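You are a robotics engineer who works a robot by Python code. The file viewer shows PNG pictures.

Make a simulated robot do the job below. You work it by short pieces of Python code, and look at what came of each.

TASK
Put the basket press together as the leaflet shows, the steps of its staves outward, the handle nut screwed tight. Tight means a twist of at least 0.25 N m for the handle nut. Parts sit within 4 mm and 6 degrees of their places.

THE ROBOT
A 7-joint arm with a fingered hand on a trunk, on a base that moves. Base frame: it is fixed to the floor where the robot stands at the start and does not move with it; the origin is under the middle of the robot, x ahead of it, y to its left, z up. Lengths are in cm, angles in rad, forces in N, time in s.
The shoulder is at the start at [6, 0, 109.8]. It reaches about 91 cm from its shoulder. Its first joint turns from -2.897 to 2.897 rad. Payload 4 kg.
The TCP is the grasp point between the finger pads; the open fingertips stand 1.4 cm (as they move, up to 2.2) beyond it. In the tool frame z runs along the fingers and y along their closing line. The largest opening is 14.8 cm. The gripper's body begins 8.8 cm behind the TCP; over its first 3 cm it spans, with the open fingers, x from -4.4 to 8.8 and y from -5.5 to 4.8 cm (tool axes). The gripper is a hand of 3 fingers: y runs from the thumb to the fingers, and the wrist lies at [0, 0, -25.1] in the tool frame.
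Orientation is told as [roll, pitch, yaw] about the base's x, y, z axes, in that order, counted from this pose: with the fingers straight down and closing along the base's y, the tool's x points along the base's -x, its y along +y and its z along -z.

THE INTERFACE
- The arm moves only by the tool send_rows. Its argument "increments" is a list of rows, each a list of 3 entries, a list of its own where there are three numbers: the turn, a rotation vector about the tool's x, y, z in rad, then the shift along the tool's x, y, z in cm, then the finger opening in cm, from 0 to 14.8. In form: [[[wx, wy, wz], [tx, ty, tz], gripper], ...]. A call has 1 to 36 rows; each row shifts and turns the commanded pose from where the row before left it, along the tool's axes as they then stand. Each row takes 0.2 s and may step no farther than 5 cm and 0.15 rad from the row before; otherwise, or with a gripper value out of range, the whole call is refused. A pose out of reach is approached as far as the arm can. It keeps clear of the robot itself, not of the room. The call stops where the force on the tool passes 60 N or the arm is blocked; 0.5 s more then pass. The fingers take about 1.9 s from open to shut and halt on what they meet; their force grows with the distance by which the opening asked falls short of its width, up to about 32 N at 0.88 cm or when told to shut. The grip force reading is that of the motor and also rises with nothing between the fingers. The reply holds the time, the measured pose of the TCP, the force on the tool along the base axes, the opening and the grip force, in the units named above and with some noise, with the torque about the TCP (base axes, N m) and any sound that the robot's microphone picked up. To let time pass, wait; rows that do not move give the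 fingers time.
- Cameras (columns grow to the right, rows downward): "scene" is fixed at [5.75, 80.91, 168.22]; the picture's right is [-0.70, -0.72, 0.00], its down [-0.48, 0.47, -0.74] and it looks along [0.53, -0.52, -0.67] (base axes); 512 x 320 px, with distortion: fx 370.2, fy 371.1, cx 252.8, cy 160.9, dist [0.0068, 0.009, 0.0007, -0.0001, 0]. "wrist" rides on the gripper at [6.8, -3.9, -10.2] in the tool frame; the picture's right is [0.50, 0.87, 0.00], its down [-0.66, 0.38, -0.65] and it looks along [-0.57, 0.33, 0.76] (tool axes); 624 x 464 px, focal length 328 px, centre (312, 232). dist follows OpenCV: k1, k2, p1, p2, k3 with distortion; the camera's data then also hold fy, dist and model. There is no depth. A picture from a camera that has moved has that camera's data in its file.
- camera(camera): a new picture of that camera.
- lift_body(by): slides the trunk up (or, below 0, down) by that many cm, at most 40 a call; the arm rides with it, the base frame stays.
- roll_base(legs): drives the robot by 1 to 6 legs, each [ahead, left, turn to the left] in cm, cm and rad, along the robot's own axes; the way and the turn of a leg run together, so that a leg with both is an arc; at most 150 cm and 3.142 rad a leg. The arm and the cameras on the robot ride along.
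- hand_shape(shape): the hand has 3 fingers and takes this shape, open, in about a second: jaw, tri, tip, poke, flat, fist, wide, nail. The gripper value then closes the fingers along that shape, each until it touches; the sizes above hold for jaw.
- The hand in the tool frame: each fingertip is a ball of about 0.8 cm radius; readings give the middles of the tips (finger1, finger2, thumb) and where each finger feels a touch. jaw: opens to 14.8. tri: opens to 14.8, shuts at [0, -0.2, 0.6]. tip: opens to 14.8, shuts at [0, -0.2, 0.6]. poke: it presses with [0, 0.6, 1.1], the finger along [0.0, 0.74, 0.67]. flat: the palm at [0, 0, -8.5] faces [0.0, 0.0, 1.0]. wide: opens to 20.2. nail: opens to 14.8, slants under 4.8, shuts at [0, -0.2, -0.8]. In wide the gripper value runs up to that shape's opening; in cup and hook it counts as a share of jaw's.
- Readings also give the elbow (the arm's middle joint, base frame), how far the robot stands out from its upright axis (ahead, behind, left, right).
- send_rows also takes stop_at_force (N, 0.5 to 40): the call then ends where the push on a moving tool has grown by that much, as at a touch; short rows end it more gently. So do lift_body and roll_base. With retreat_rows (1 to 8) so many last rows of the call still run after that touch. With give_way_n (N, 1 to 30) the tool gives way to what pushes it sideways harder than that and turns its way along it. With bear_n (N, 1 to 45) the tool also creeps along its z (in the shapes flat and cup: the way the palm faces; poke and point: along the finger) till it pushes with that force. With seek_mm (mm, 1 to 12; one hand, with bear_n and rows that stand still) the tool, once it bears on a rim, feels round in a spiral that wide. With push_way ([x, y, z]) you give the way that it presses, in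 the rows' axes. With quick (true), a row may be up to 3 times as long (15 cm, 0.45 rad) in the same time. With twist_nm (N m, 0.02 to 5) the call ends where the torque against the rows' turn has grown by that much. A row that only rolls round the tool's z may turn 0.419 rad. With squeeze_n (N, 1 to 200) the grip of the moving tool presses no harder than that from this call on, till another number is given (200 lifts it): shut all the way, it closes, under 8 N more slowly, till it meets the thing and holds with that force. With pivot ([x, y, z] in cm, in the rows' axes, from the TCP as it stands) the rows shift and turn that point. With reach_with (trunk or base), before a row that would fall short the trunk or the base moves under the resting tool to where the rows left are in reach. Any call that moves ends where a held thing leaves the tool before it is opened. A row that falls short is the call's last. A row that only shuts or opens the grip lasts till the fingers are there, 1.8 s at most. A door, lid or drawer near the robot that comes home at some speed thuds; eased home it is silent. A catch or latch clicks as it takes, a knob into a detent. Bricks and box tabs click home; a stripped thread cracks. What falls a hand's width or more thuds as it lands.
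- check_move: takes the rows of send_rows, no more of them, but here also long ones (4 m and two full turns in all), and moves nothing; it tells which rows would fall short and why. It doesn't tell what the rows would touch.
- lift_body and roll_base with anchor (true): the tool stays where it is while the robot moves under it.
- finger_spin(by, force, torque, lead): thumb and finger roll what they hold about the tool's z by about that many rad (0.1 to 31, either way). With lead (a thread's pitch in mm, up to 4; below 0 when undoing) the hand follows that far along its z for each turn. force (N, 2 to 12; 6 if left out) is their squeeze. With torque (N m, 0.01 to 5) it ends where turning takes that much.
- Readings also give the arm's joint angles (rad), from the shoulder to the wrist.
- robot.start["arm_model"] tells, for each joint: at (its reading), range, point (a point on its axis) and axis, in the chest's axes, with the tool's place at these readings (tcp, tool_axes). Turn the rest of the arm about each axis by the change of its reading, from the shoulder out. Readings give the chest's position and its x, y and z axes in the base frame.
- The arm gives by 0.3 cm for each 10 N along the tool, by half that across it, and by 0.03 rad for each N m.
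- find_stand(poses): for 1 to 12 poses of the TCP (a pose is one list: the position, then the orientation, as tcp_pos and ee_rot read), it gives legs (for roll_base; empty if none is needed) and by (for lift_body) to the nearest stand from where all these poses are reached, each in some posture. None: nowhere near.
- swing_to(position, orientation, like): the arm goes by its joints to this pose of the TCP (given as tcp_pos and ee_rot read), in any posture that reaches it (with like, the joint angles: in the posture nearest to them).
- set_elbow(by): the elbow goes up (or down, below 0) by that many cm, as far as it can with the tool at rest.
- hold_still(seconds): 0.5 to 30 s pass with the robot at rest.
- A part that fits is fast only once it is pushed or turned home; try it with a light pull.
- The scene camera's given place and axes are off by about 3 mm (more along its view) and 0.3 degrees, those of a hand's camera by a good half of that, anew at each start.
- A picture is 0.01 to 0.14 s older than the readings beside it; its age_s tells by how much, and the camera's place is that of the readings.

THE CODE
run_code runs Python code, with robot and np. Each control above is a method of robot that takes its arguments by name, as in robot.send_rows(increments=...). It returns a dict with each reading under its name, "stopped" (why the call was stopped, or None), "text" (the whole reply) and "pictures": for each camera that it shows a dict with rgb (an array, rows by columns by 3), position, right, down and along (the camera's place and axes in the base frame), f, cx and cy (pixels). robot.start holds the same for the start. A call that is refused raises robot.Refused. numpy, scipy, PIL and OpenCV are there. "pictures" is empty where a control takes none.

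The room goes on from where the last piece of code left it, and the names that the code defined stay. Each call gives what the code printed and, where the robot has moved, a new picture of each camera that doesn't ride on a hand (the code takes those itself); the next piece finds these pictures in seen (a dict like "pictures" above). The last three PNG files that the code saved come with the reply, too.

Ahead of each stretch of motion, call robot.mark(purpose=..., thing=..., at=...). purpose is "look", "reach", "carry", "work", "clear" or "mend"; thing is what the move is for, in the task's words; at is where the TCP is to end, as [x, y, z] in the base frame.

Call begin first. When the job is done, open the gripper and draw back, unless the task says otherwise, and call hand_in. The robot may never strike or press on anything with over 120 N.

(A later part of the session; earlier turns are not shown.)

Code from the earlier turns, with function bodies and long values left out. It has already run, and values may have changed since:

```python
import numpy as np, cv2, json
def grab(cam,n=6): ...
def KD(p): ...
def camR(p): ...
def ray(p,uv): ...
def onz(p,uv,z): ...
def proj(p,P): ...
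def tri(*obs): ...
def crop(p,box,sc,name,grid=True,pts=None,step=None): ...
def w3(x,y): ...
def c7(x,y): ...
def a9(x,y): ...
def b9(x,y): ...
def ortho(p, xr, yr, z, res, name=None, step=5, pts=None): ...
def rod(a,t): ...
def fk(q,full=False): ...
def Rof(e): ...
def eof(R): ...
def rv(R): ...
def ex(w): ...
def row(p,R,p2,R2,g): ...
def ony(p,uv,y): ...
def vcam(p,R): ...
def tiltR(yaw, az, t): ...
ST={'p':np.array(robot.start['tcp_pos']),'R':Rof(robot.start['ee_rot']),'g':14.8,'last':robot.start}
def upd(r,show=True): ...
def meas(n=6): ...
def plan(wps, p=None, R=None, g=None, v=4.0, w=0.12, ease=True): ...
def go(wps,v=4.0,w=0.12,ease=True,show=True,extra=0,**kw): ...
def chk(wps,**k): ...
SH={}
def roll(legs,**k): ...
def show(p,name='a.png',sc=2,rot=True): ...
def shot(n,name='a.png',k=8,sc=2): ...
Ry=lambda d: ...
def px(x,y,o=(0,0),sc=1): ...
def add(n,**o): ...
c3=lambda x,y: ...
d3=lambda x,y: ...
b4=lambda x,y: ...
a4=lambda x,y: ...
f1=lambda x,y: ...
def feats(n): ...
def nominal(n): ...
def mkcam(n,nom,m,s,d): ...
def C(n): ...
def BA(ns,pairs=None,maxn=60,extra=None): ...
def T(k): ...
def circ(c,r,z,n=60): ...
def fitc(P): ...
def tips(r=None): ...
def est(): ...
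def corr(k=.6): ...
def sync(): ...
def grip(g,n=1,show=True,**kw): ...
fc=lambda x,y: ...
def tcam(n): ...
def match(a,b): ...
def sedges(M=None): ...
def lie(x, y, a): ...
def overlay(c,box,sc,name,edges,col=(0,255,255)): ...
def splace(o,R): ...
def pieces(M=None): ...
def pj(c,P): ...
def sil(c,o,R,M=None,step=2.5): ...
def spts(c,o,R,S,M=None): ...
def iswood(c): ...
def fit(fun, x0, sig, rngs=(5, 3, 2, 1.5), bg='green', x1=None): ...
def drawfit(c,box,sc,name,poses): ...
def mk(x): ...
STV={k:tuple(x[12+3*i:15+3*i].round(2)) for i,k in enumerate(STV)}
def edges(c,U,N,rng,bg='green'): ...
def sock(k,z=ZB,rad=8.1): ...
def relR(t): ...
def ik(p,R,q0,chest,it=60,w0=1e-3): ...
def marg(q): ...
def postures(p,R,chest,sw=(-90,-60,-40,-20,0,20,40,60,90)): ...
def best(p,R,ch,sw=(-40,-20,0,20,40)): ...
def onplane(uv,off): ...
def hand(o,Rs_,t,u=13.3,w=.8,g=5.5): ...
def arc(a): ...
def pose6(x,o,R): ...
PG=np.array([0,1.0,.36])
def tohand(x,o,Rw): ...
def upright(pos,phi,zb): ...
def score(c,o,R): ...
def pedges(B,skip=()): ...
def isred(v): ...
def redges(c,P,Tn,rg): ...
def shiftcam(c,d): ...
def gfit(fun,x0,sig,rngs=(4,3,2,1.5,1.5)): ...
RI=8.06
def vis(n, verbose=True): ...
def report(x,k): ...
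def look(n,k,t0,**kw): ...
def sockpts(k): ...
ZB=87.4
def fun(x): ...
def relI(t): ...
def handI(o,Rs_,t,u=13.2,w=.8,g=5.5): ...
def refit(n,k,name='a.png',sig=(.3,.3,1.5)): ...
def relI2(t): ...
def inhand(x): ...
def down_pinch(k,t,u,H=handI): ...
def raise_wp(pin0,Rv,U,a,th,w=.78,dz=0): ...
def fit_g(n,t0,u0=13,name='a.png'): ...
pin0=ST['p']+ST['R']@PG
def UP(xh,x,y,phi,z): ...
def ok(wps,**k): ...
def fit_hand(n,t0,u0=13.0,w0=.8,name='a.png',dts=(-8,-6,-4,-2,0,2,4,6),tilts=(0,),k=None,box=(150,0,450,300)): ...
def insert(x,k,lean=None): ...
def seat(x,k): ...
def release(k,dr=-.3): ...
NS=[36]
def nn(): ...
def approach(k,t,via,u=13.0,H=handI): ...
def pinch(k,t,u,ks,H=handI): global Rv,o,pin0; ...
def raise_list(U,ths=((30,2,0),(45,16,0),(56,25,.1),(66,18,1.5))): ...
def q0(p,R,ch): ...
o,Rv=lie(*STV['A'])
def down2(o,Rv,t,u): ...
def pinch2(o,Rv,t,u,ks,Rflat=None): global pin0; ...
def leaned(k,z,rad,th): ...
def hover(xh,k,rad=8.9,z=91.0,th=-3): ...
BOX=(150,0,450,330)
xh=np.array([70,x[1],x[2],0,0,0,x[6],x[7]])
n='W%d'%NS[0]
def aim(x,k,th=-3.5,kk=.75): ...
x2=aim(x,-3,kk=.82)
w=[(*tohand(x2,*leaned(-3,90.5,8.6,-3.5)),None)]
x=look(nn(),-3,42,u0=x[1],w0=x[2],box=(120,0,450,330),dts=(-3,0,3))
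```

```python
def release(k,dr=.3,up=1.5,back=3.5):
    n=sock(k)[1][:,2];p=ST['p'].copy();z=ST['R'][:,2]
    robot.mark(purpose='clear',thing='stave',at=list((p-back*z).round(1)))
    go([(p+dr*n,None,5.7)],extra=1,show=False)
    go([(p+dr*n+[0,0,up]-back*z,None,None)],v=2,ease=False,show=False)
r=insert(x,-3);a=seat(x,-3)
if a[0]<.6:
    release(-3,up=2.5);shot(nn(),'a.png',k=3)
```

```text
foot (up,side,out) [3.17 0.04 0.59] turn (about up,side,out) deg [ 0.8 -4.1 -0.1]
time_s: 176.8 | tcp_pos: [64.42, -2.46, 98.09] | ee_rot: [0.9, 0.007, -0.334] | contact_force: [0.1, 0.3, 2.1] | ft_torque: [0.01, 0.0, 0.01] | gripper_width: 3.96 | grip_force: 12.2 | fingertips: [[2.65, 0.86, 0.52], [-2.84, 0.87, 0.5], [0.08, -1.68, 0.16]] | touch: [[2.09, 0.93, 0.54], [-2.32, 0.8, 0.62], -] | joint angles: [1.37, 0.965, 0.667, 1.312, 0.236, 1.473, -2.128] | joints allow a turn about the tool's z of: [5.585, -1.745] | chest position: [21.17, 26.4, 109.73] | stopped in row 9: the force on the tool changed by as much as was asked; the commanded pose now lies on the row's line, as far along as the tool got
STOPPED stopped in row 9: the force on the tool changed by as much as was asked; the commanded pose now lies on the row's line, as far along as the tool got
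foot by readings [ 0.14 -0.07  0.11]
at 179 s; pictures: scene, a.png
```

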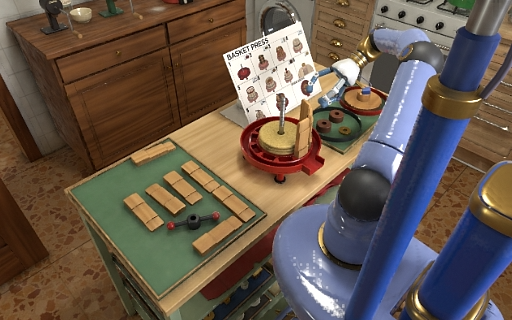

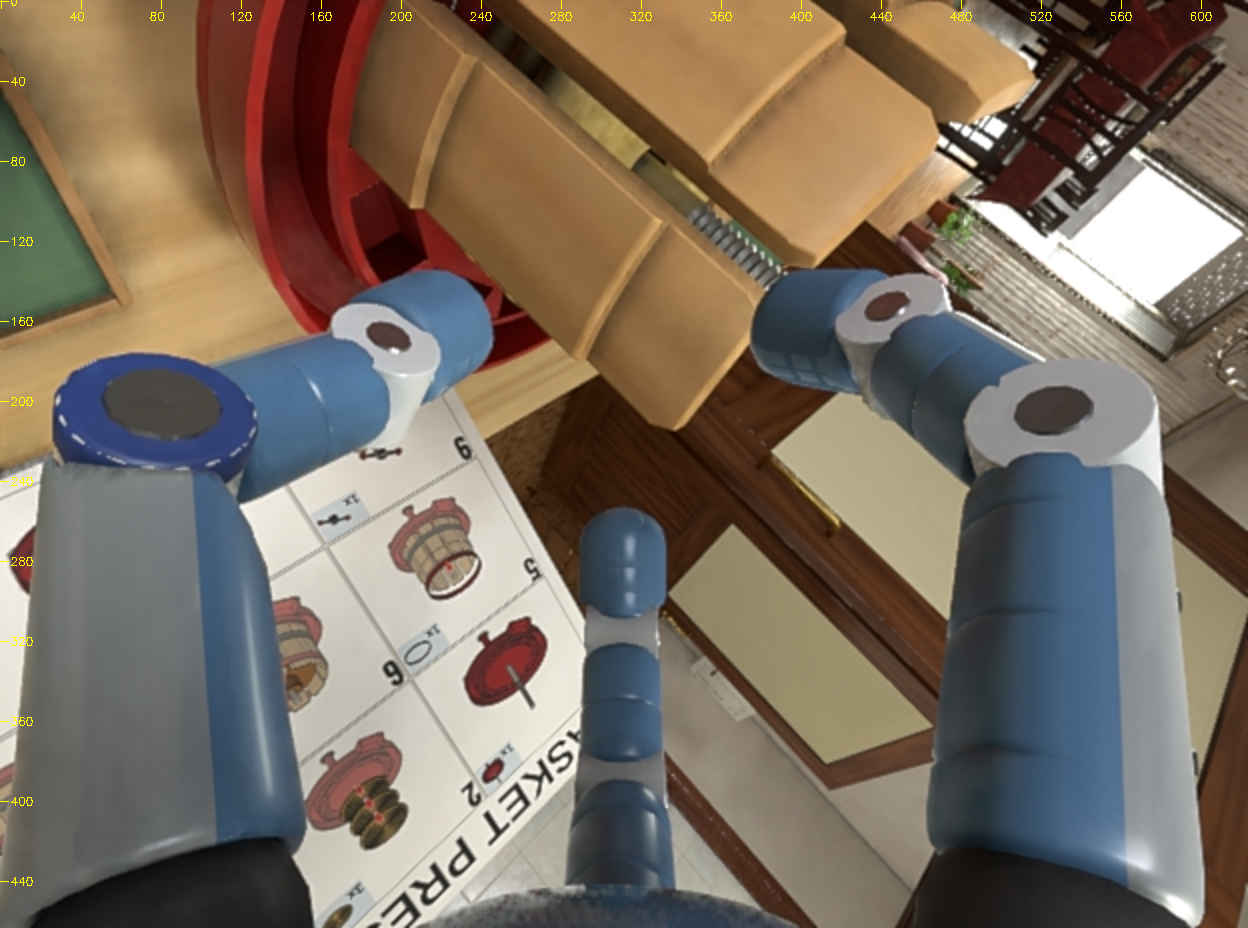

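```python
def approach(k,t,via,u=11.1,H=hand,wr=.12):
    o,Rv=lie(*STV[k]);pa,Rp=H(o,Rv,t,u=u,w=3.4,g=6.0)
    robot.mark(purpose='reach',thing='stave',at=list(H(o,Rv,t,u=u)[0].round(1)))
    R1=ST['R'];dR=rv(R1.T@Rp);P=[ST['p']]+[np.array(v[:3],float) for v in via]+[pa];s=np.cumsum([np.linalg.norm(P[i+1]-P[i]) for i in range(len(P)-1)]);s/=s[-1]
    w=[(P[i+1],via[i][3] if len(via[i])>3 else R1@ex(dR*min(1,s[i]*1.1)),None) for i in range(len(via))]+[(pa,Rp,6.0)]
    if not ok(w,w=wr): return False
    go(w,w=wr);corr();n=nn();shot(n,None,k=4)
    try: STV[k]=tuple(fit(lambda x:[(C(n),*lie(*x),None)],STV[k],(.6,.6,2),rngs=(10,6,3))[0]);refit(n,k)
    except ValueError: print('NO FIT');drawfit(C(n),(0,0,624,464),2,'a.png',[lie(*STV[k])])
    return True
approach('B',34,[(62.5,-4,107.5),(63,9,110.5),(70,36,100)])
```

```text
time_s: 184.1 | tcp_pos: [75.61, 55.07, 87.99] | ee_rot: [-0.59, -0.005, 1.578] | contact_force: [-0.3, -0.1, 0.3] | ft_torque: [-0.02, -0.04, -0.02] | gripper_width: 5.88 | grip_force: 0.1 | fingertips: [[3.22, 1.82, 0.59], [-3.24, 1.9, 0.62], [0.04, -3.83, 0.66]] | joint angles: [-0.473, 0.695, 0.278, 1.88, -1.457, 0.511, -1.203] | joints allow a turn about the tool's z of: [6.283, -1.745] | chest position: [21.19, 26.42, 109.73]
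B [ 85.26  55.11 180.41] -> [ 85.27  55.12 180.46] [0.01 0.01 0.1 ] 255 0.18
at 184 s; pictures: scene, a.png
```

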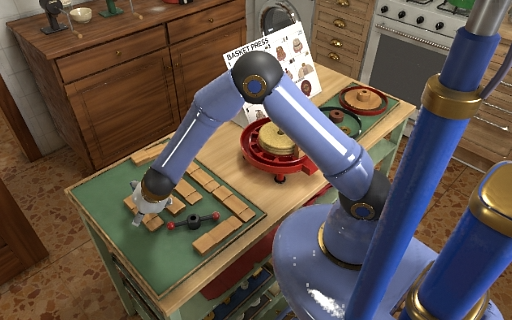

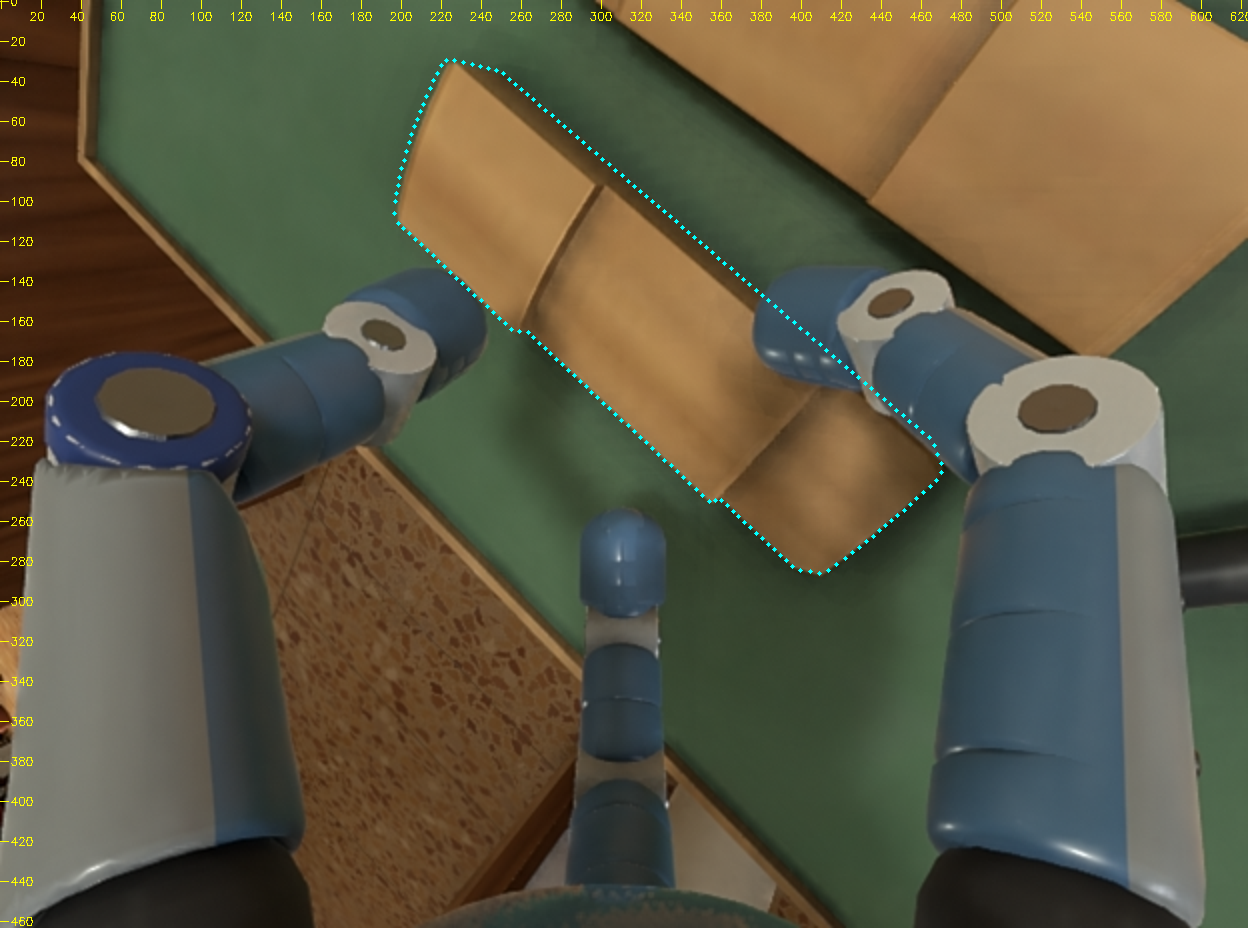

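```python
def pinch3(k,t,u,ks,sq=8.5,ths=((15,0,0),(32,0,0),(48,0,.3),(54,-3,2.2))):
    global o,Rv,pin0
    o,Rv=lie(*STV[k]);hgt=down2(o,Rv,t,u)
    if hgt>1.1: print('too high');return None
    r=go([(ST['p']+[0,0,-.2],None,3.6)],squeeze_n=sq,extra=2)
    tc=r.get('touch');print('touch',tc)
    if not(r['grip_force']>6 and 4<r['gripper_width']<5.3): return None
    robot.mark(purpose='carry',thing='stave',at=list((sock(ks,99,9.5)[0]).round(1)))
    ft=np.array(r['fingertips']);PG[:]=[0,*ft[:2,1:].mean(0)];pin0=ST['p']+ST['R']@PG
    w=[raise_wp(pin0,Rv,u,a,t+dt,dz=dz) for a,dt,dz in ths]
    if not ok(w,v=2.2): return None
    go(w,v=2.2)
    n=nn();shot(n,None,k=3);x=fit_hand(n,t+34,u0=u,w0=.75,box=(120,0,450,330),dts=range(-20,21,4))
    p,R=est();ot,Rt=inhand(x);print('from vertical',np.degrees(np.arccos((R@Rt)[2,0])).round(1),'foot',(p+R@ot).round(1))
    return x
x=pinch3('B',34,11.1,-2)
```

```text
time_s: 186.8 | tcp_pos: [75.29, 54.98, 85.24] | ee_rot: [-0.591, -0.004, 1.578] | contact_force: [1.7, -0.1, 3.7] | ft_torque: [-0.03, 0.01, 0.0] | gripper_width: 5.44 | grip_force: 0.2 | fingertips: [[3.04, 1.71, 0.64], [-3.06, 1.71, 0.55], [-0.03, -3.57, 0.62]] | touch: [[2.75, 2.15, 1.47], [-2.78, 2.1, 1.53], -] | joint angles: [-0.485, 0.757, 0.264, 1.888, -1.592, 0.506, -1.059] | joints allow a turn about the tool's z of: [4.014, -1.92] | chest position: [21.23, 26.4, 109.89] | stopped in row 8: the force on the tool changed by as much as was asked; the commanded pose now lies on the row's line, as far along as the tool got
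STOPPED stopped in row 8: the force on the tool changed by as much as was asked; the commanded pose now lies on the row's line, as far along as the tool got
tips in stave frame [[11.05, 3.09, 0.75], [11.1, -3.01, 0.85], [6.67, 0.03, 3.72]]
time_s: 188.5 | tcp_pos: [75.26, 55.1, 84.98] | ee_rot: [-0.59, -0.006, 1.579] | contact_force: [-0.1, -0.2, -1.3] | mean force: [-0.49, -0.05, 0.7] | ft_torque: [0.0, -0.02, -0.02] | gripper_width: 4.22 | grip_force: 8.1 | fingertips: [[2.77, 1.04, 0.51], [-2.75, 1.1, 0.53], [0.0, -2.16, 0.32]] | touch: [[2.23, 1.1, 0.41], [-2.24, 1.06, 0.44], -] | joint angles: [-0.487, 0.763, 0.262, 1.885, -1.597, 0.508, -1.052] | joints allow a turn about the tool's z of: [4.014, -1.92] | chest position: [21.25, 26.42, 109.88]
touch [[2.23, 1.1, 0.41], [-2.24, 1.06, 0.44], None]
time_s: 190.5 | tcp_pos: [80.41, 55.07, 95.57] | ee_rot: [-0.54, 0.009, 1.581] | contact_force: [-0.3, -0.2, -0.9] | ft_torque: [0.0, -0.02, 0.03] | gripper_width: 4.15 | grip_force: 8.5 | fingertips: [[2.71, 1.0, 0.49], [-2.57, 1.11, 0.54], [0.0, -2.16, 0.32]] | touch: [[2.31, 1.02, 0.51], [-2.07, 1.07, 0.52], -] | joint angles: [-0.283, 0.667, 0.471, 1.655, -1.066, 0.674, -1.758] | joints allow a turn about the tool's z of: [6.283, -1.222] | chest position: [21.25, 26.41, 109.88]
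t,u,w,v,twist,tilt [97.456 10.896  0.992  0.147  0.004 -0.011  1.055  0.515] [0.162 0.05  0.032 0.043 0.008 0.005] [(174, 97.5), (24, 40.9), (24, 78.2), (20, 78.5), (20, 86.4)] 0.18
from vertical 23.6 foot [83.2 55.  84.2]
at 191 s; pictures: scene, a.png
```

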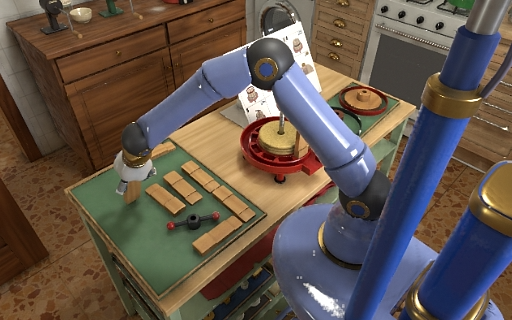

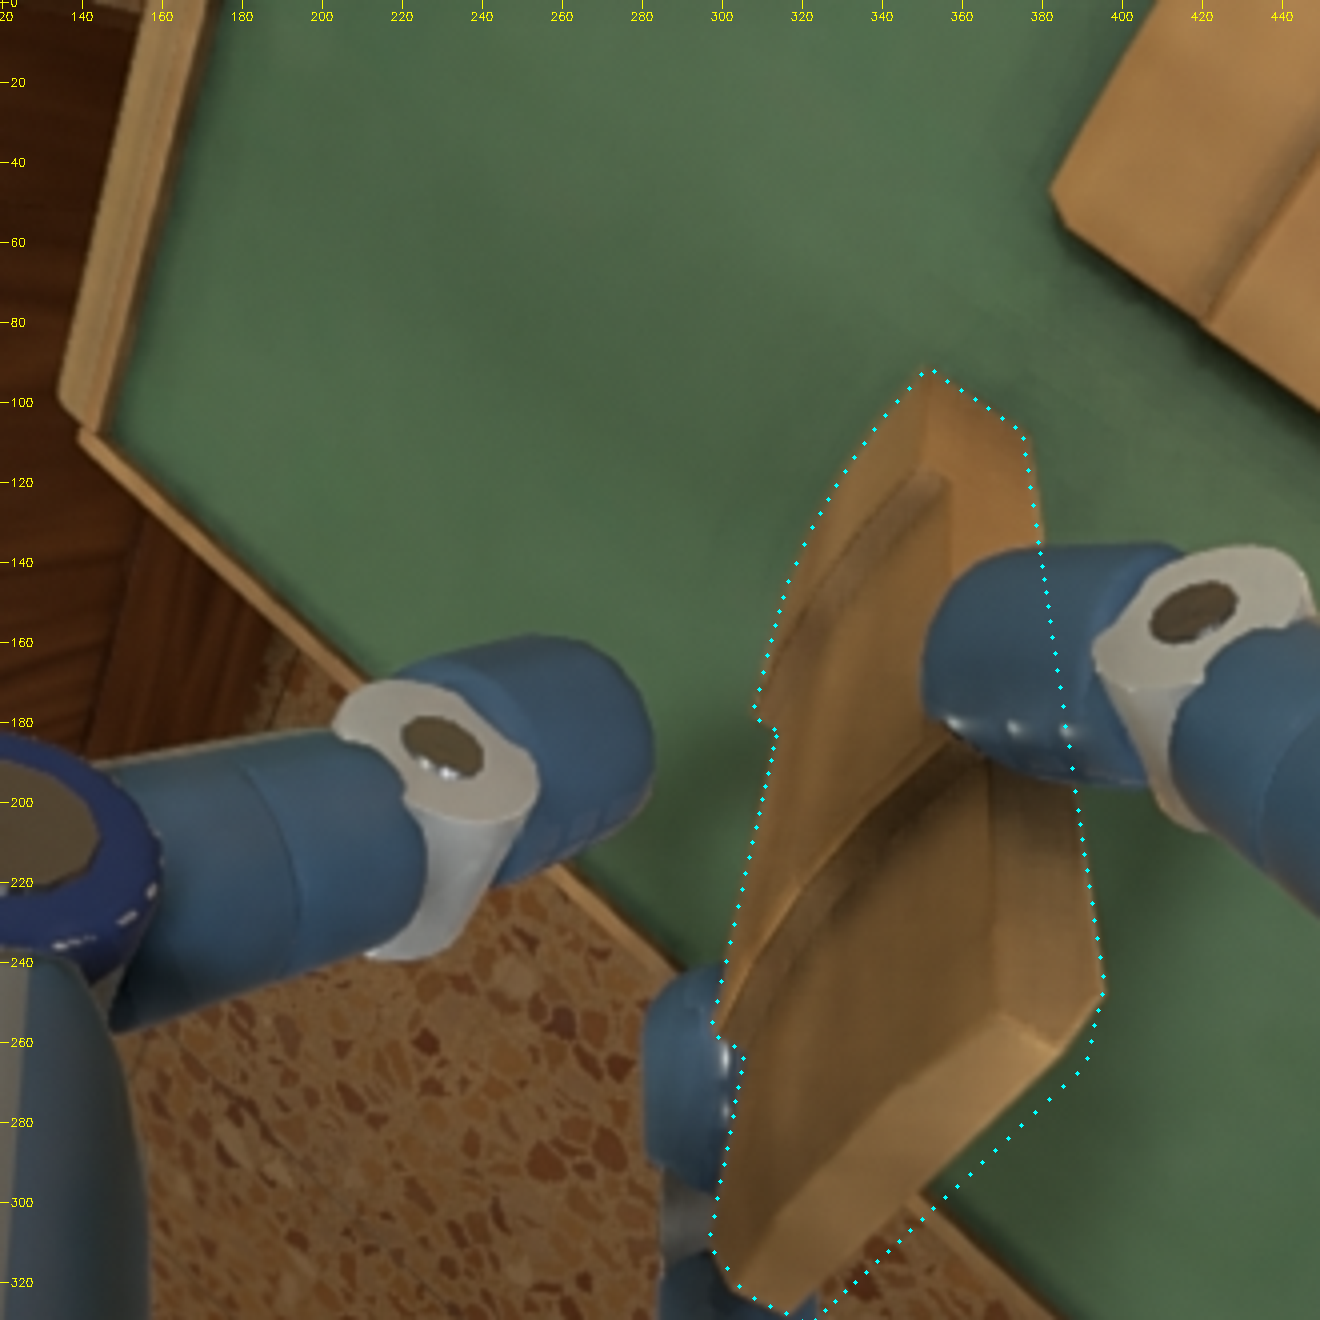

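```python
xh=x.copy();xh[0]=93.5;xh[1]=11.0;xh[4]=xh[5]=0
w=[UP(xh,80.5,53.5,-3,87),UP(xh,77,45,-15,92)]
if ok(w,v=3.6):
    go(w,v=3.6,show=False);roll([[0,-15,0]])
    w=[UP(xh,76,12,-38,94),UP(xh,74.5,3,-58,94)]+hover(xh,-2,th=-4)
    if ok(w,v=3.2,w=.11):
        go(w,v=3.2,w=.11);x=look(nn(),-2,93.5,u0=11.0,w0=x[2],box=(200,30,480,340),dts=(-9,-6,-3,0,3,6))
```

```text
time_s: 198.4 | tcp_pos: [79.15, 29.87, 103.51] | ee_rot: [-0.063, 0.009, 1.312] | contact_force: [-0.2, 0.4, -0.7] | ft_torque: [0.02, -0.02, 0.05] | gripper_width: 4.15 | grip_force: 8.8 | fingertips: [[2.71, 1.0, 0.49], [-2.57, 1.11, 0.54], [0.0, -2.16, 0.32]] | touch: [[2.34, 0.97, 0.52], [-2.06, 1.08, 0.53], -] | joint angles: [0.056, 0.7, 0.709, 1.295, -0.508, 1.274, -2.222] | chest position: [21.1, 11.54, 109.83]
[21.03, 11.83, -0.005] [64.4, 30.4, 32.6, 28.5]
time_s: 201.8 | tcp_pos: [71.19, -3.75, 102.37] | ee_rot: [0.008, 0.003, 0.293] | contact_force: [0.6, -0.2, -0.8] | ft_torque: [-0.03, 0.0, -0.01] | gripper_width: 4.15 | grip_force: 8.6 | fingertips: [[2.71, 1.0, 0.49], [-2.57, 1.11, 0.54], [0.0, -2.16, 0.32]] | touch: [[2.3, 0.98, 0.49], [-2.12, 1.11, 0.5], -] | joint angles: [0.688, 0.436, 0.466, 1.658, -0.208, 1.103, -2.032] | joints allow a turn about the tool's z of: [5.934, -1.571] | chest position: [21.09, 11.56, 110.0]
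cam shift [ 0.08  0.08 -0.06] [0.05 0.04 0.05] 111 0.39
t,u,w,v,twist,tilt [92.424 11.21   0.949  0.117  0.016 -0.009  1.055  0.515] [0.152 0.05  0.03  0.035 0.006 0.003] [(180, 92.4), (161, 92.1), (156, 92.0), (110, 96.3), (110, 96.8)] 0.28
foot (up,side,out) [3.28 0.04 0.98] turn (about up,side,out) deg [-1.2 -2.8  0.4]
at 202 s; pictures: scene, a.png
```

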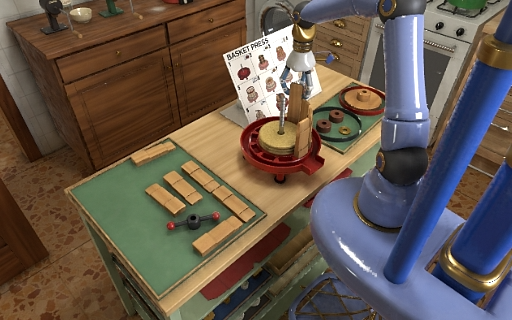

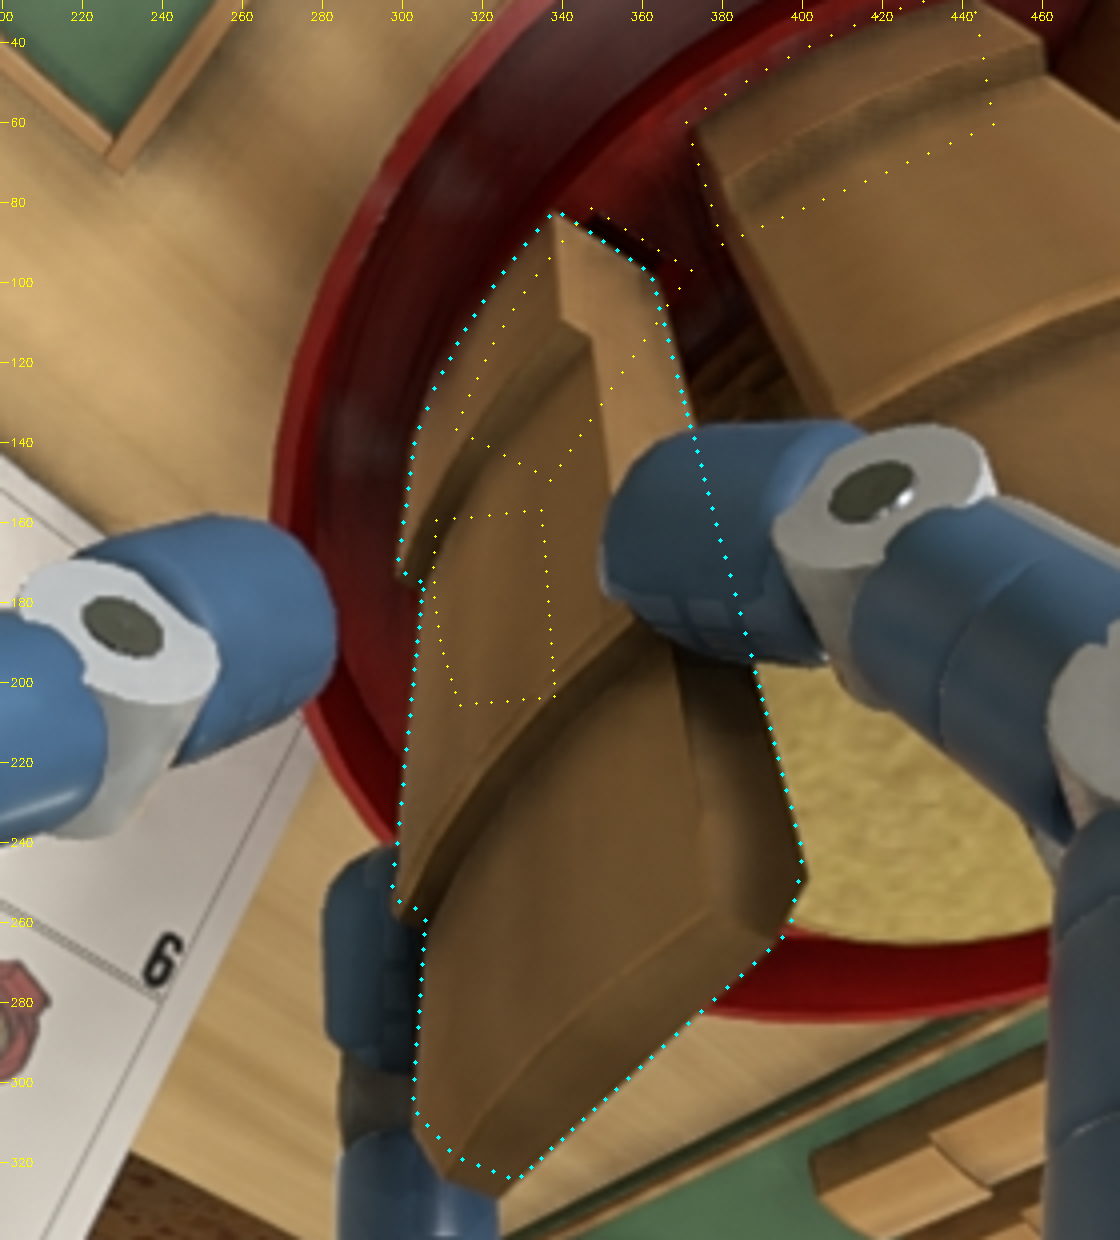

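```python
def insert(x,k,th=-4.3):
    a,b=report(x,k);os_,Rs_=sock(k,ZB,RI);ot,Rt=inhand(x)
    R=ex(Rs_@np.radians([-b[0],0,-b[2]]))@ST['R'];ext=np.clip(np.radians(b[1]-th)*x[1],0,.6)
    P=lambda up,e:os_+Rs_@[up,0,e]-R@ot
    w=[(P(2.35,0),R,None)] if a[0]>2.55 else []
    return go(w+[(P(1.55,0),R,None),(P(.8,ext*.8),R,None),(P(-.15,ext),R,None)],v=.45,stop_at_force=4)
r=insert(x,-2);a=seat(x,-2)
if a[0]<.8:
    release(-2,dr=.6,up=1.5,back=3.5);shot(nn(),'a.png',k=3)
```

```text
foot (up,side,out) [3.28 0.04 0.98] turn (about up,side,out) deg [-1.2 -2.8  0.4]
time_s: 203.9 | tcp_pos: [71.23, -2.74, 100.75] | ee_rot: [0.005, -0.001, 0.317] | contact_force: [-0.5, -1.0, -1.2] | ft_torque: [0.0, 0.04, -0.04] | gripper_width: 4.17 | grip_force: 8.7 | fingertips: [[2.71, 1.0, 0.49], [-2.46, 0.99, 0.39], [0.0, -2.16, 0.32]] | touch: [[2.28, 0.96, 0.54], [-2.12, 1.0, 0.55], -] | joint angles: [0.668, 0.447, 0.468, 1.696, -0.222, 1.054, -2.019] | joints allow a turn about the tool's z of: [6.109, -1.571] | chest position: [21.09, 11.55, 109.99] | stopped in row 7: the force on the tool changed by as much as was asked; the commanded pose now lies on the row's line, as far along as the tool got
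STOPPED stopped in row 7: the force on the tool changed by as much as was asked; the commanded pose now lies on the row's line, as far along as the tool got
foot by readings [ 1.69 -0.16  0.12]
at 204 s; pictures: scene
```

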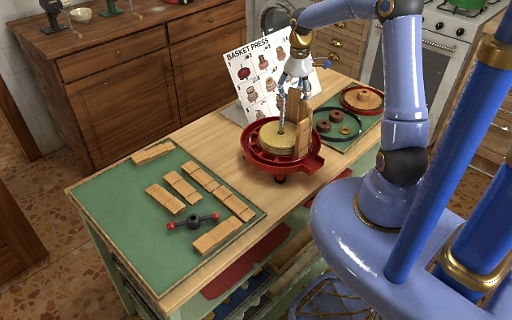

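```python
x=look(nn(),-2,92,u0=11.0,w0=.95,box=(260,50,460,340),dts=(-4,-2,0,2,4))
crop(SH['W%d'%NS[0]],(280,60,400,180),10,'b.png')
```

```text
cam shift [-0.02  0.    0.04] [0.04 0.04 0.05] 98 0.26
t,u,w,v,twist,tilt [92.106 11.062  0.963  0.146  0.009 -0.021  0.995  0.44 ] [0.144 0.047 0.03  0.034 0.006 0.003] [(187, 92.1), (186, 92.1), (186, 92.1), (186, 92.1), (117, 95.9)] 0.22
foot (up,side,out) [ 1.95 -0.24  0.22] turn (about up,side,out) deg [ 0.5 -2.4  1.2]
at 204 s; pictures: a.png, b.png
```

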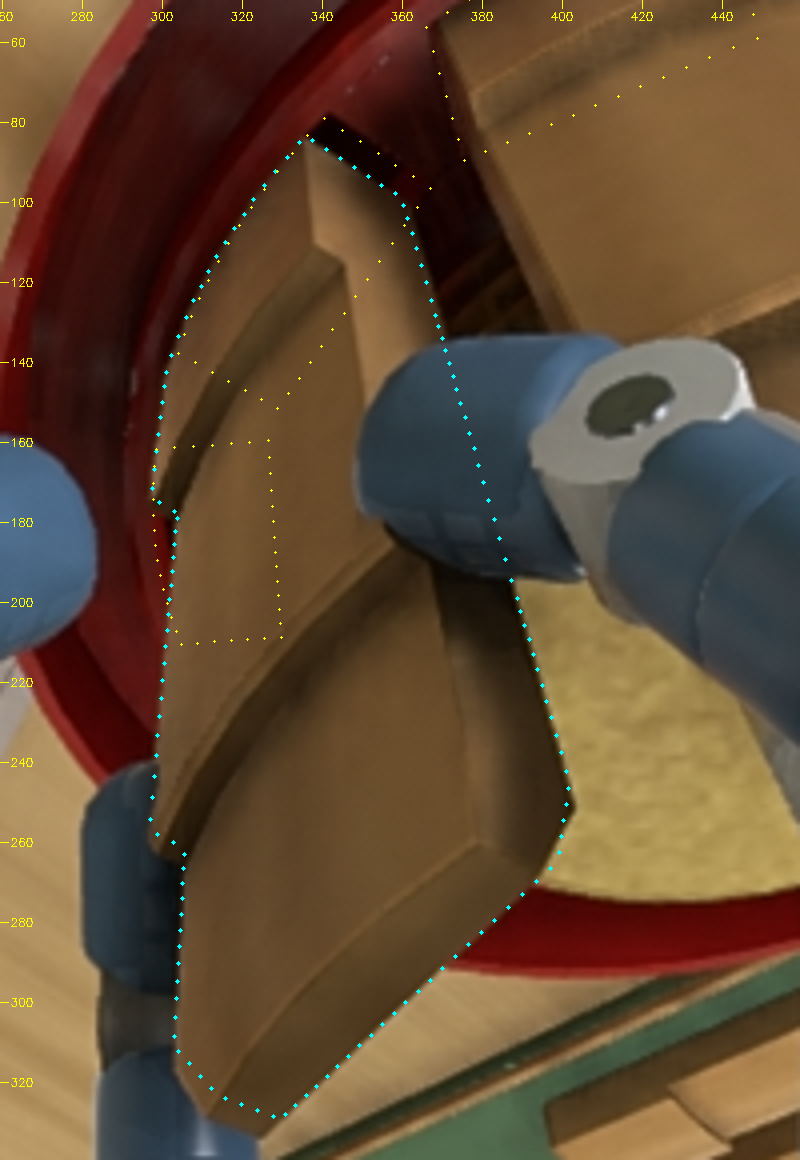

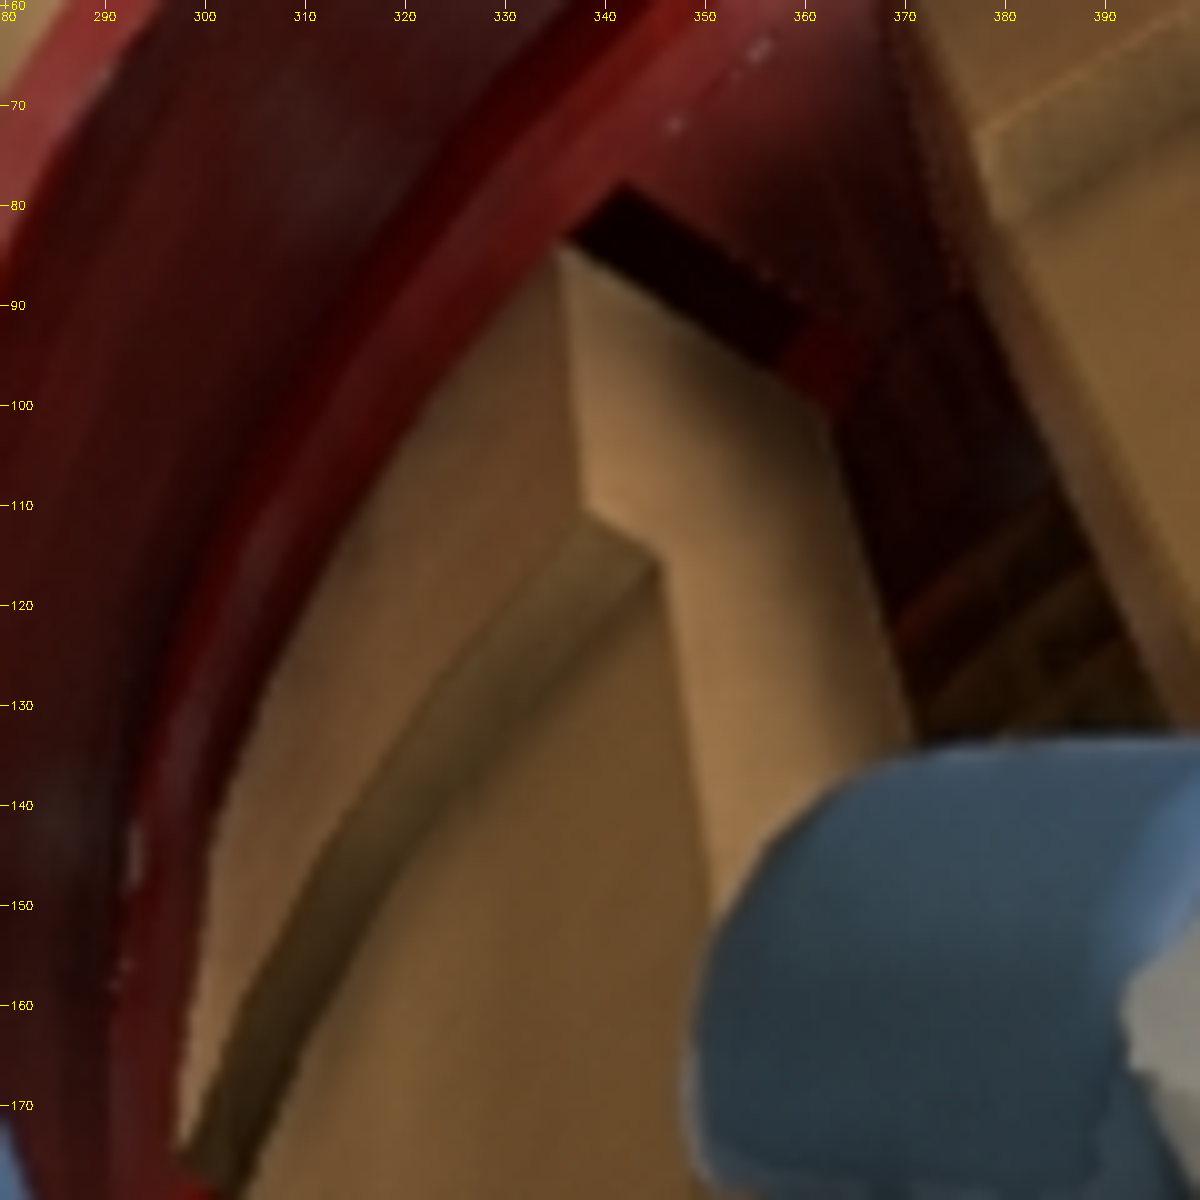

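```python
def insert(x,k,th=-4.3):
    a,b=report(x,k);os_,Rs_=sock(k,ZB,RI);ot,Rt=inhand(x)
    R=ex(Rs_@np.radians([-b[0],0,-b[2]]))@ST['R'];ext=np.clip(np.radians(b[1]-th)*x[1],0,.6)
    P=lambda up,e:os_+Rs_@[up,0,e-.04]-R@ot
    w=[(P(min(2.45,a[0]+.15),0),R,None)]
    return go(w+[(P(1.5,0),R,None),(P(.8,ext*.8),R,None),(P(-.15,ext),R,None)],v=.45,stop_at_force=4)
r=insert(x,-2);a=seat(x,-2)
if a[0]<.8:
    release(-2,dr=.6,up=1.5,back=3.5);shot(nn(),'a.png',k=3)
```

```text
foot (up,side,out) [ 1.95 -0.24  0.22] turn (about up,side,out) deg [ 0.5 -2.4  1.2]
time_s: 205.3 | tcp_pos: [70.99, -2.3, 100.67] | ee_rot: [0.01, 0.031, 0.314] | contact_force: [-0.4, -0.4, 0.6] | ft_torque: [-0.01, -0.03, -0.01] | gripper_width: 4.15 | grip_force: 8.6 | fingertips: [[2.75, 0.9, 0.52], [-2.61, 1.02, 0.46], [0.0, -2.16, 0.32]] | touch: [[2.36, 0.91, 0.53], [-2.11, 0.97, 0.39], -] | joint angles: [0.649, 0.459, 0.463, 1.684, -0.234, 1.082, -2.0] | joints allow a turn about the tool's z of: [5.934, -1.571] | chest position: [21.1, 11.55, 109.99] | stopped in row 4: the force on the tool changed by as much as was asked; the commanded pose now lies on the row's line, as far along as the tool got
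STOPPED stopped in row 4: the force on the tool changed by as much as was asked; the commanded pose now lies on the row's line, as far along as the tool got
foot by readings [ 1.77  0.14 -0.31]
at 205 s; pictures: scene
```

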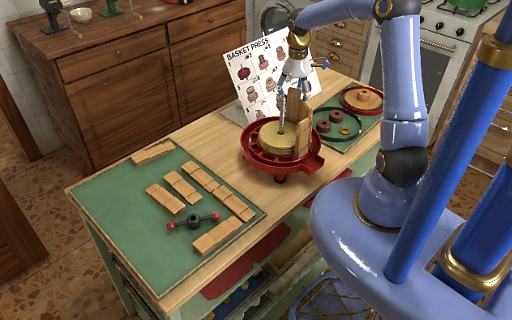

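```python
x=look(nn(),-2,92,u0=11.05,w0=.95,box=(260,50,460,340),dts=(-4,-2,0,2,4))
crop(SH['W%d'%NS[0]],(280,60,400,180),10,'b.png');print(est()[0],ST['p'])
```

```text
cam shift [ 0.09  0.03 -0.03] [0.04 0.04 0.05] 134 0.49
t,u,w,v,twist,tilt [92.585 10.736  0.947  0.105  0.013 -0.029  0.96   0.49 ] [0.138 0.045 0.027 0.031 0.006 0.003] [(194, 92.6), (192, 92.6), (192, 92.6), (192, 92.6), (94, 93.7)] 0.19
foot (up,side,out) [ 2.02 -0.09 -0.32] turn (about up,side,out) deg [ 0.1 -3.1 -0.1]
[ 71.05558942  -2.2451403  100.59799272] [ 71.15472456  -2.22206948 100.56615337]
at 205 s; pictures: a.png, b.png
```

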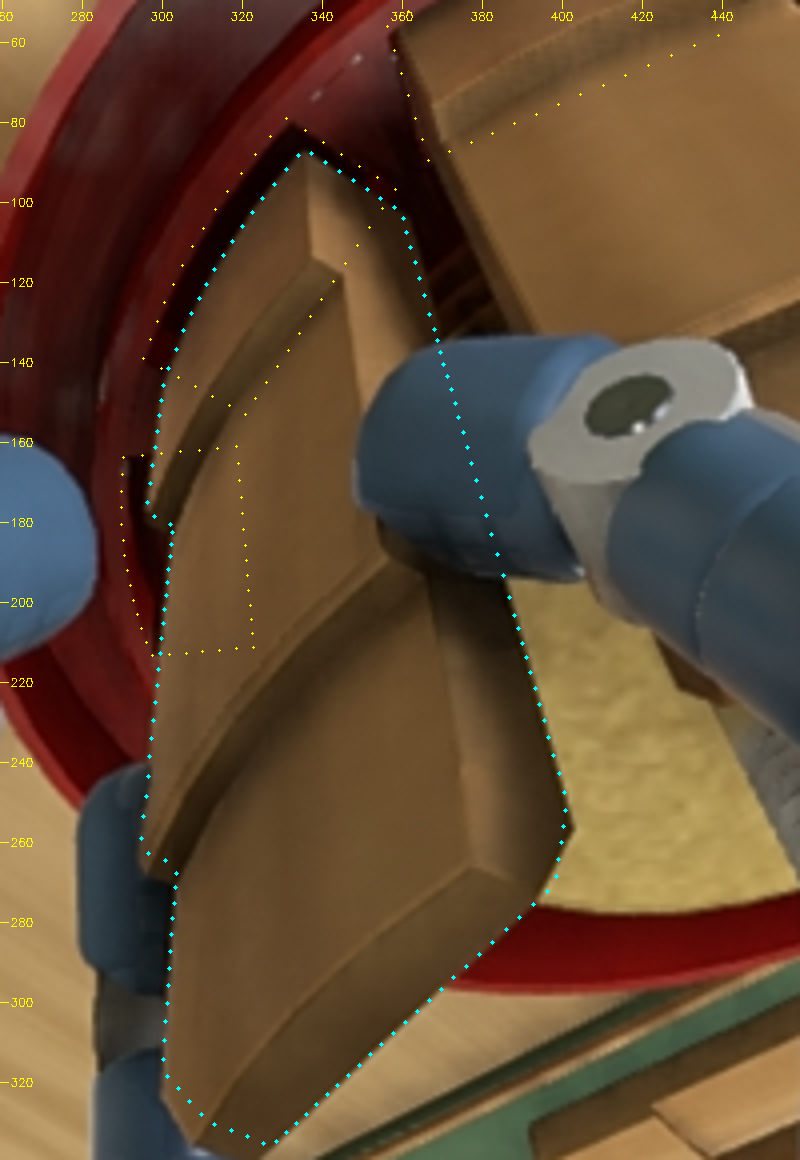

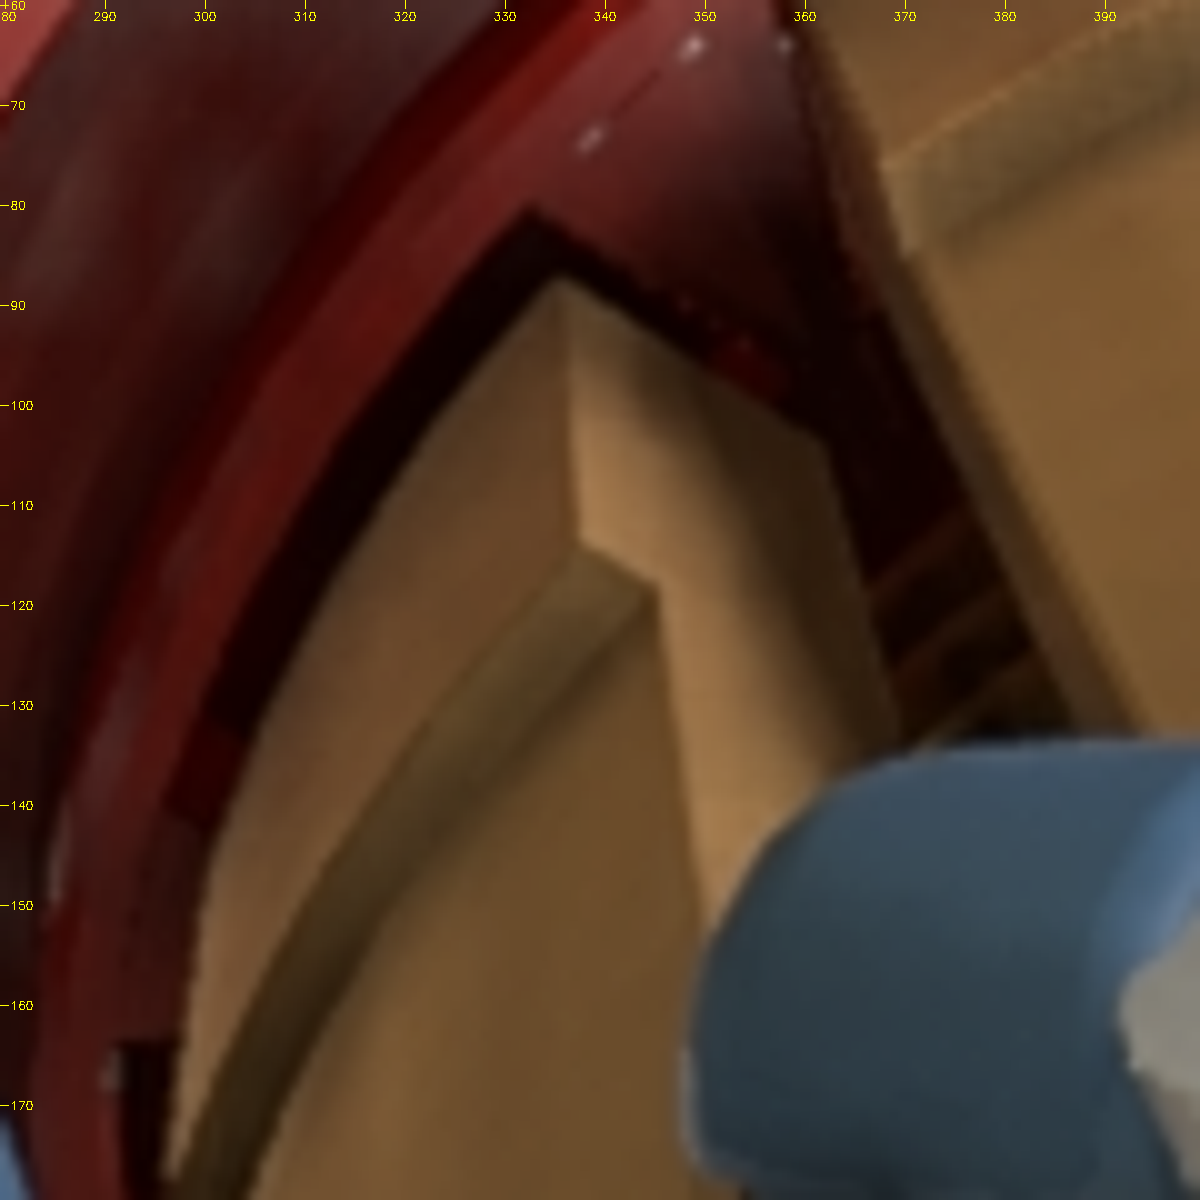

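```python
n=nn();x=look(n,-2,92.6,u0=10.74,w0=.95,box=(120,0,450,330),dts=(-4,0,4))
```

```text
cam shift [ 0.09  0.01 -0.03] [0.04 0.04 0.05] 128 0.4
t,u,w,v,twist,tilt [92.616 10.722  0.94   0.11   0.012 -0.029  0.96   0.49 ] [0.137 0.044 0.027 0.031 0.006 0.003] [(190, 92.6), (190, 92.6), (107, 96.5)] 0.2
foot (up,side,out) [ 2.04 -0.08 -0.31] turn (about up,side,out) deg [ 0.2 -3.2 -0. ]
at 205 s; pictures: a.png
```

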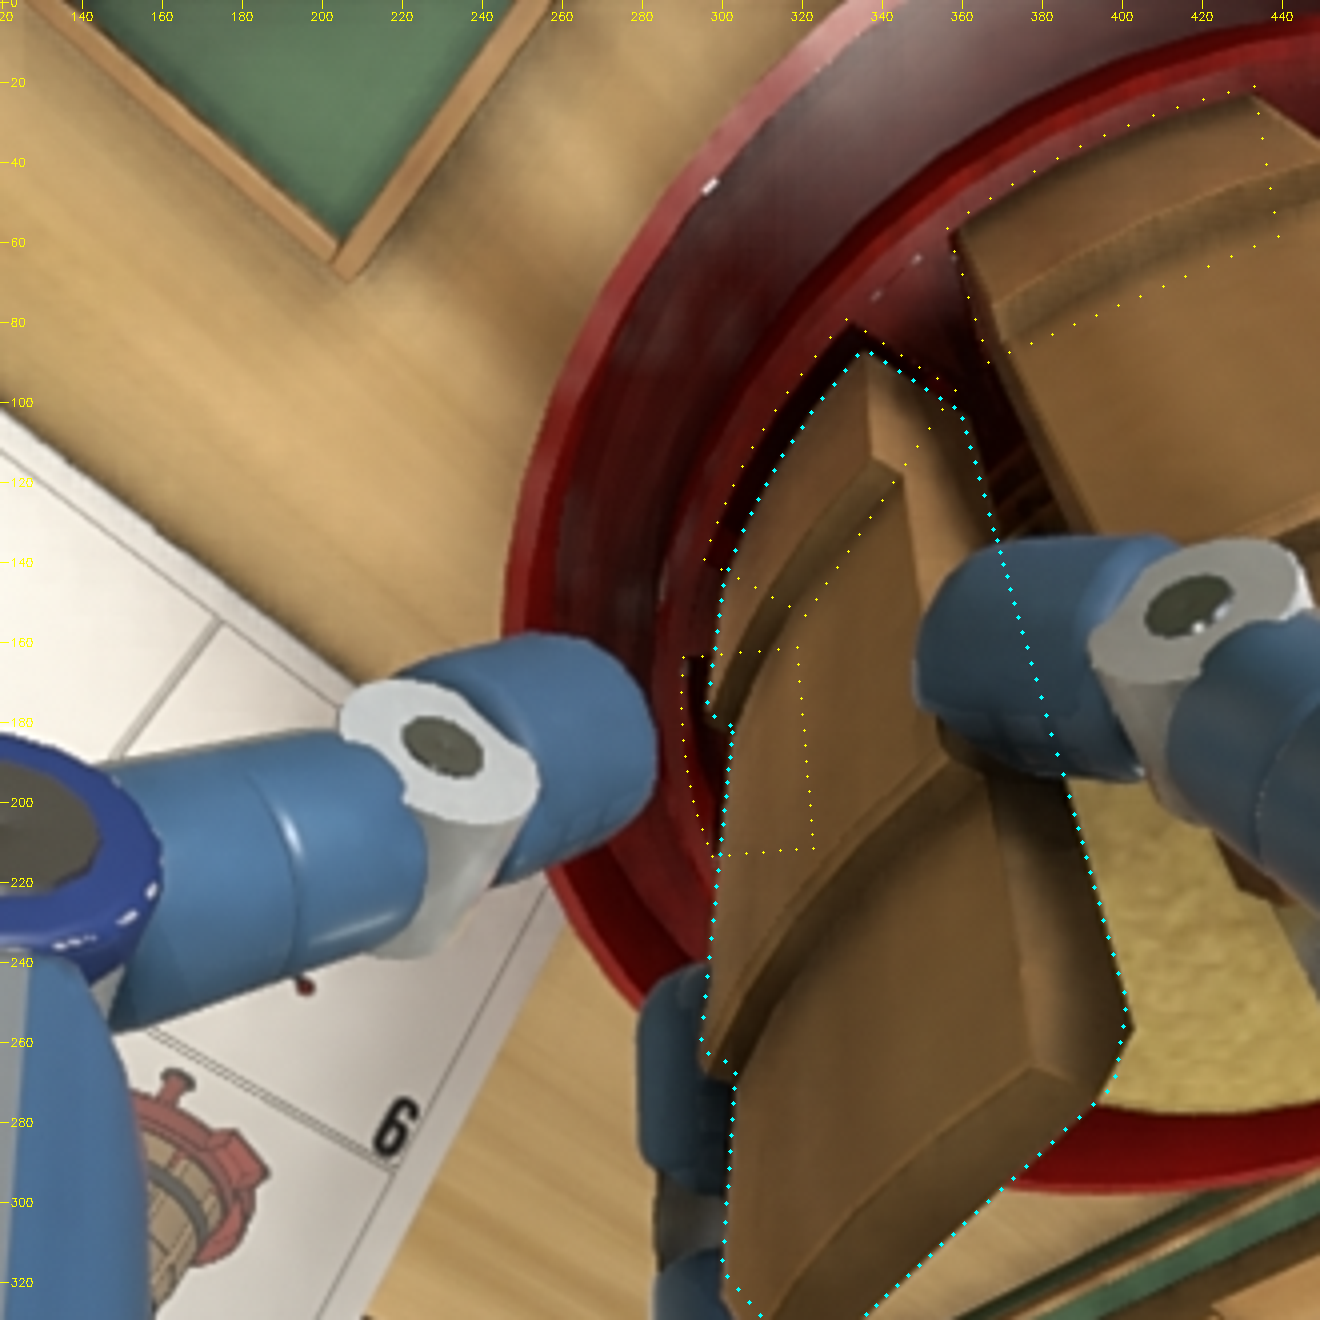

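```python
robot.mark(purpose='carry',thing='stave',at=[71.2,-2.5,98.5])
Rs_=sock(-2)[1];p=ST['p'].copy()
r=go([(p+Rs_@[.2,.03,.08],None,None),(p+Rs_@[.2,.08,.30],None,None)],v=.25,ease=False)
n=nn();x=look(n,-2,x[0],u0=x[1],w0=x[2],box=(120,0,450,330),dts=(-2,0,2))
```

```text
time_s: 206.0 | tcp_pos: [70.93, -2.63, 100.8] | ee_rot: [0.01, 0.029, 0.314] | contact_force: [1.0, 0.0, -1.1] | ft_torque: [0.01, -0.03, -0.01] | gripper_width: 4.15 | grip_force: 8.9 | fingertips: [[2.73, 1.01, 0.51], [-2.61, 1.02, 0.46], [0.0, -2.16, 0.32]] | touch: [[2.22, 0.97, 0.48], [-2.09, 1.04, 0.43], -] | joint angles: [0.654, 0.459, 0.463, 1.679, -0.232, 1.087, -2.007] | joints allow a turn about the tool's z of: [5.934, -1.571] | chest position: [21.09, 11.55, 109.99]
cam shift [0.02 0.06 0.  ] [0.04 0.04 0.05] 103 0.21
t,u,w,v,twist,tilt [92.54  10.73   0.89   0.107  0.013 -0.028  1.015  0.485] [0.137 0.044 0.027 0.031 0.006 0.003] [(195, 92.5), (195, 92.5), (195, 92.6)] 0.19
foot (up,side,out) [2.26 0.11 0.01] turn (about up,side,out) deg [ 0.1 -3.1 -0.1]
at 206 s; pictures: scene, a.png
```

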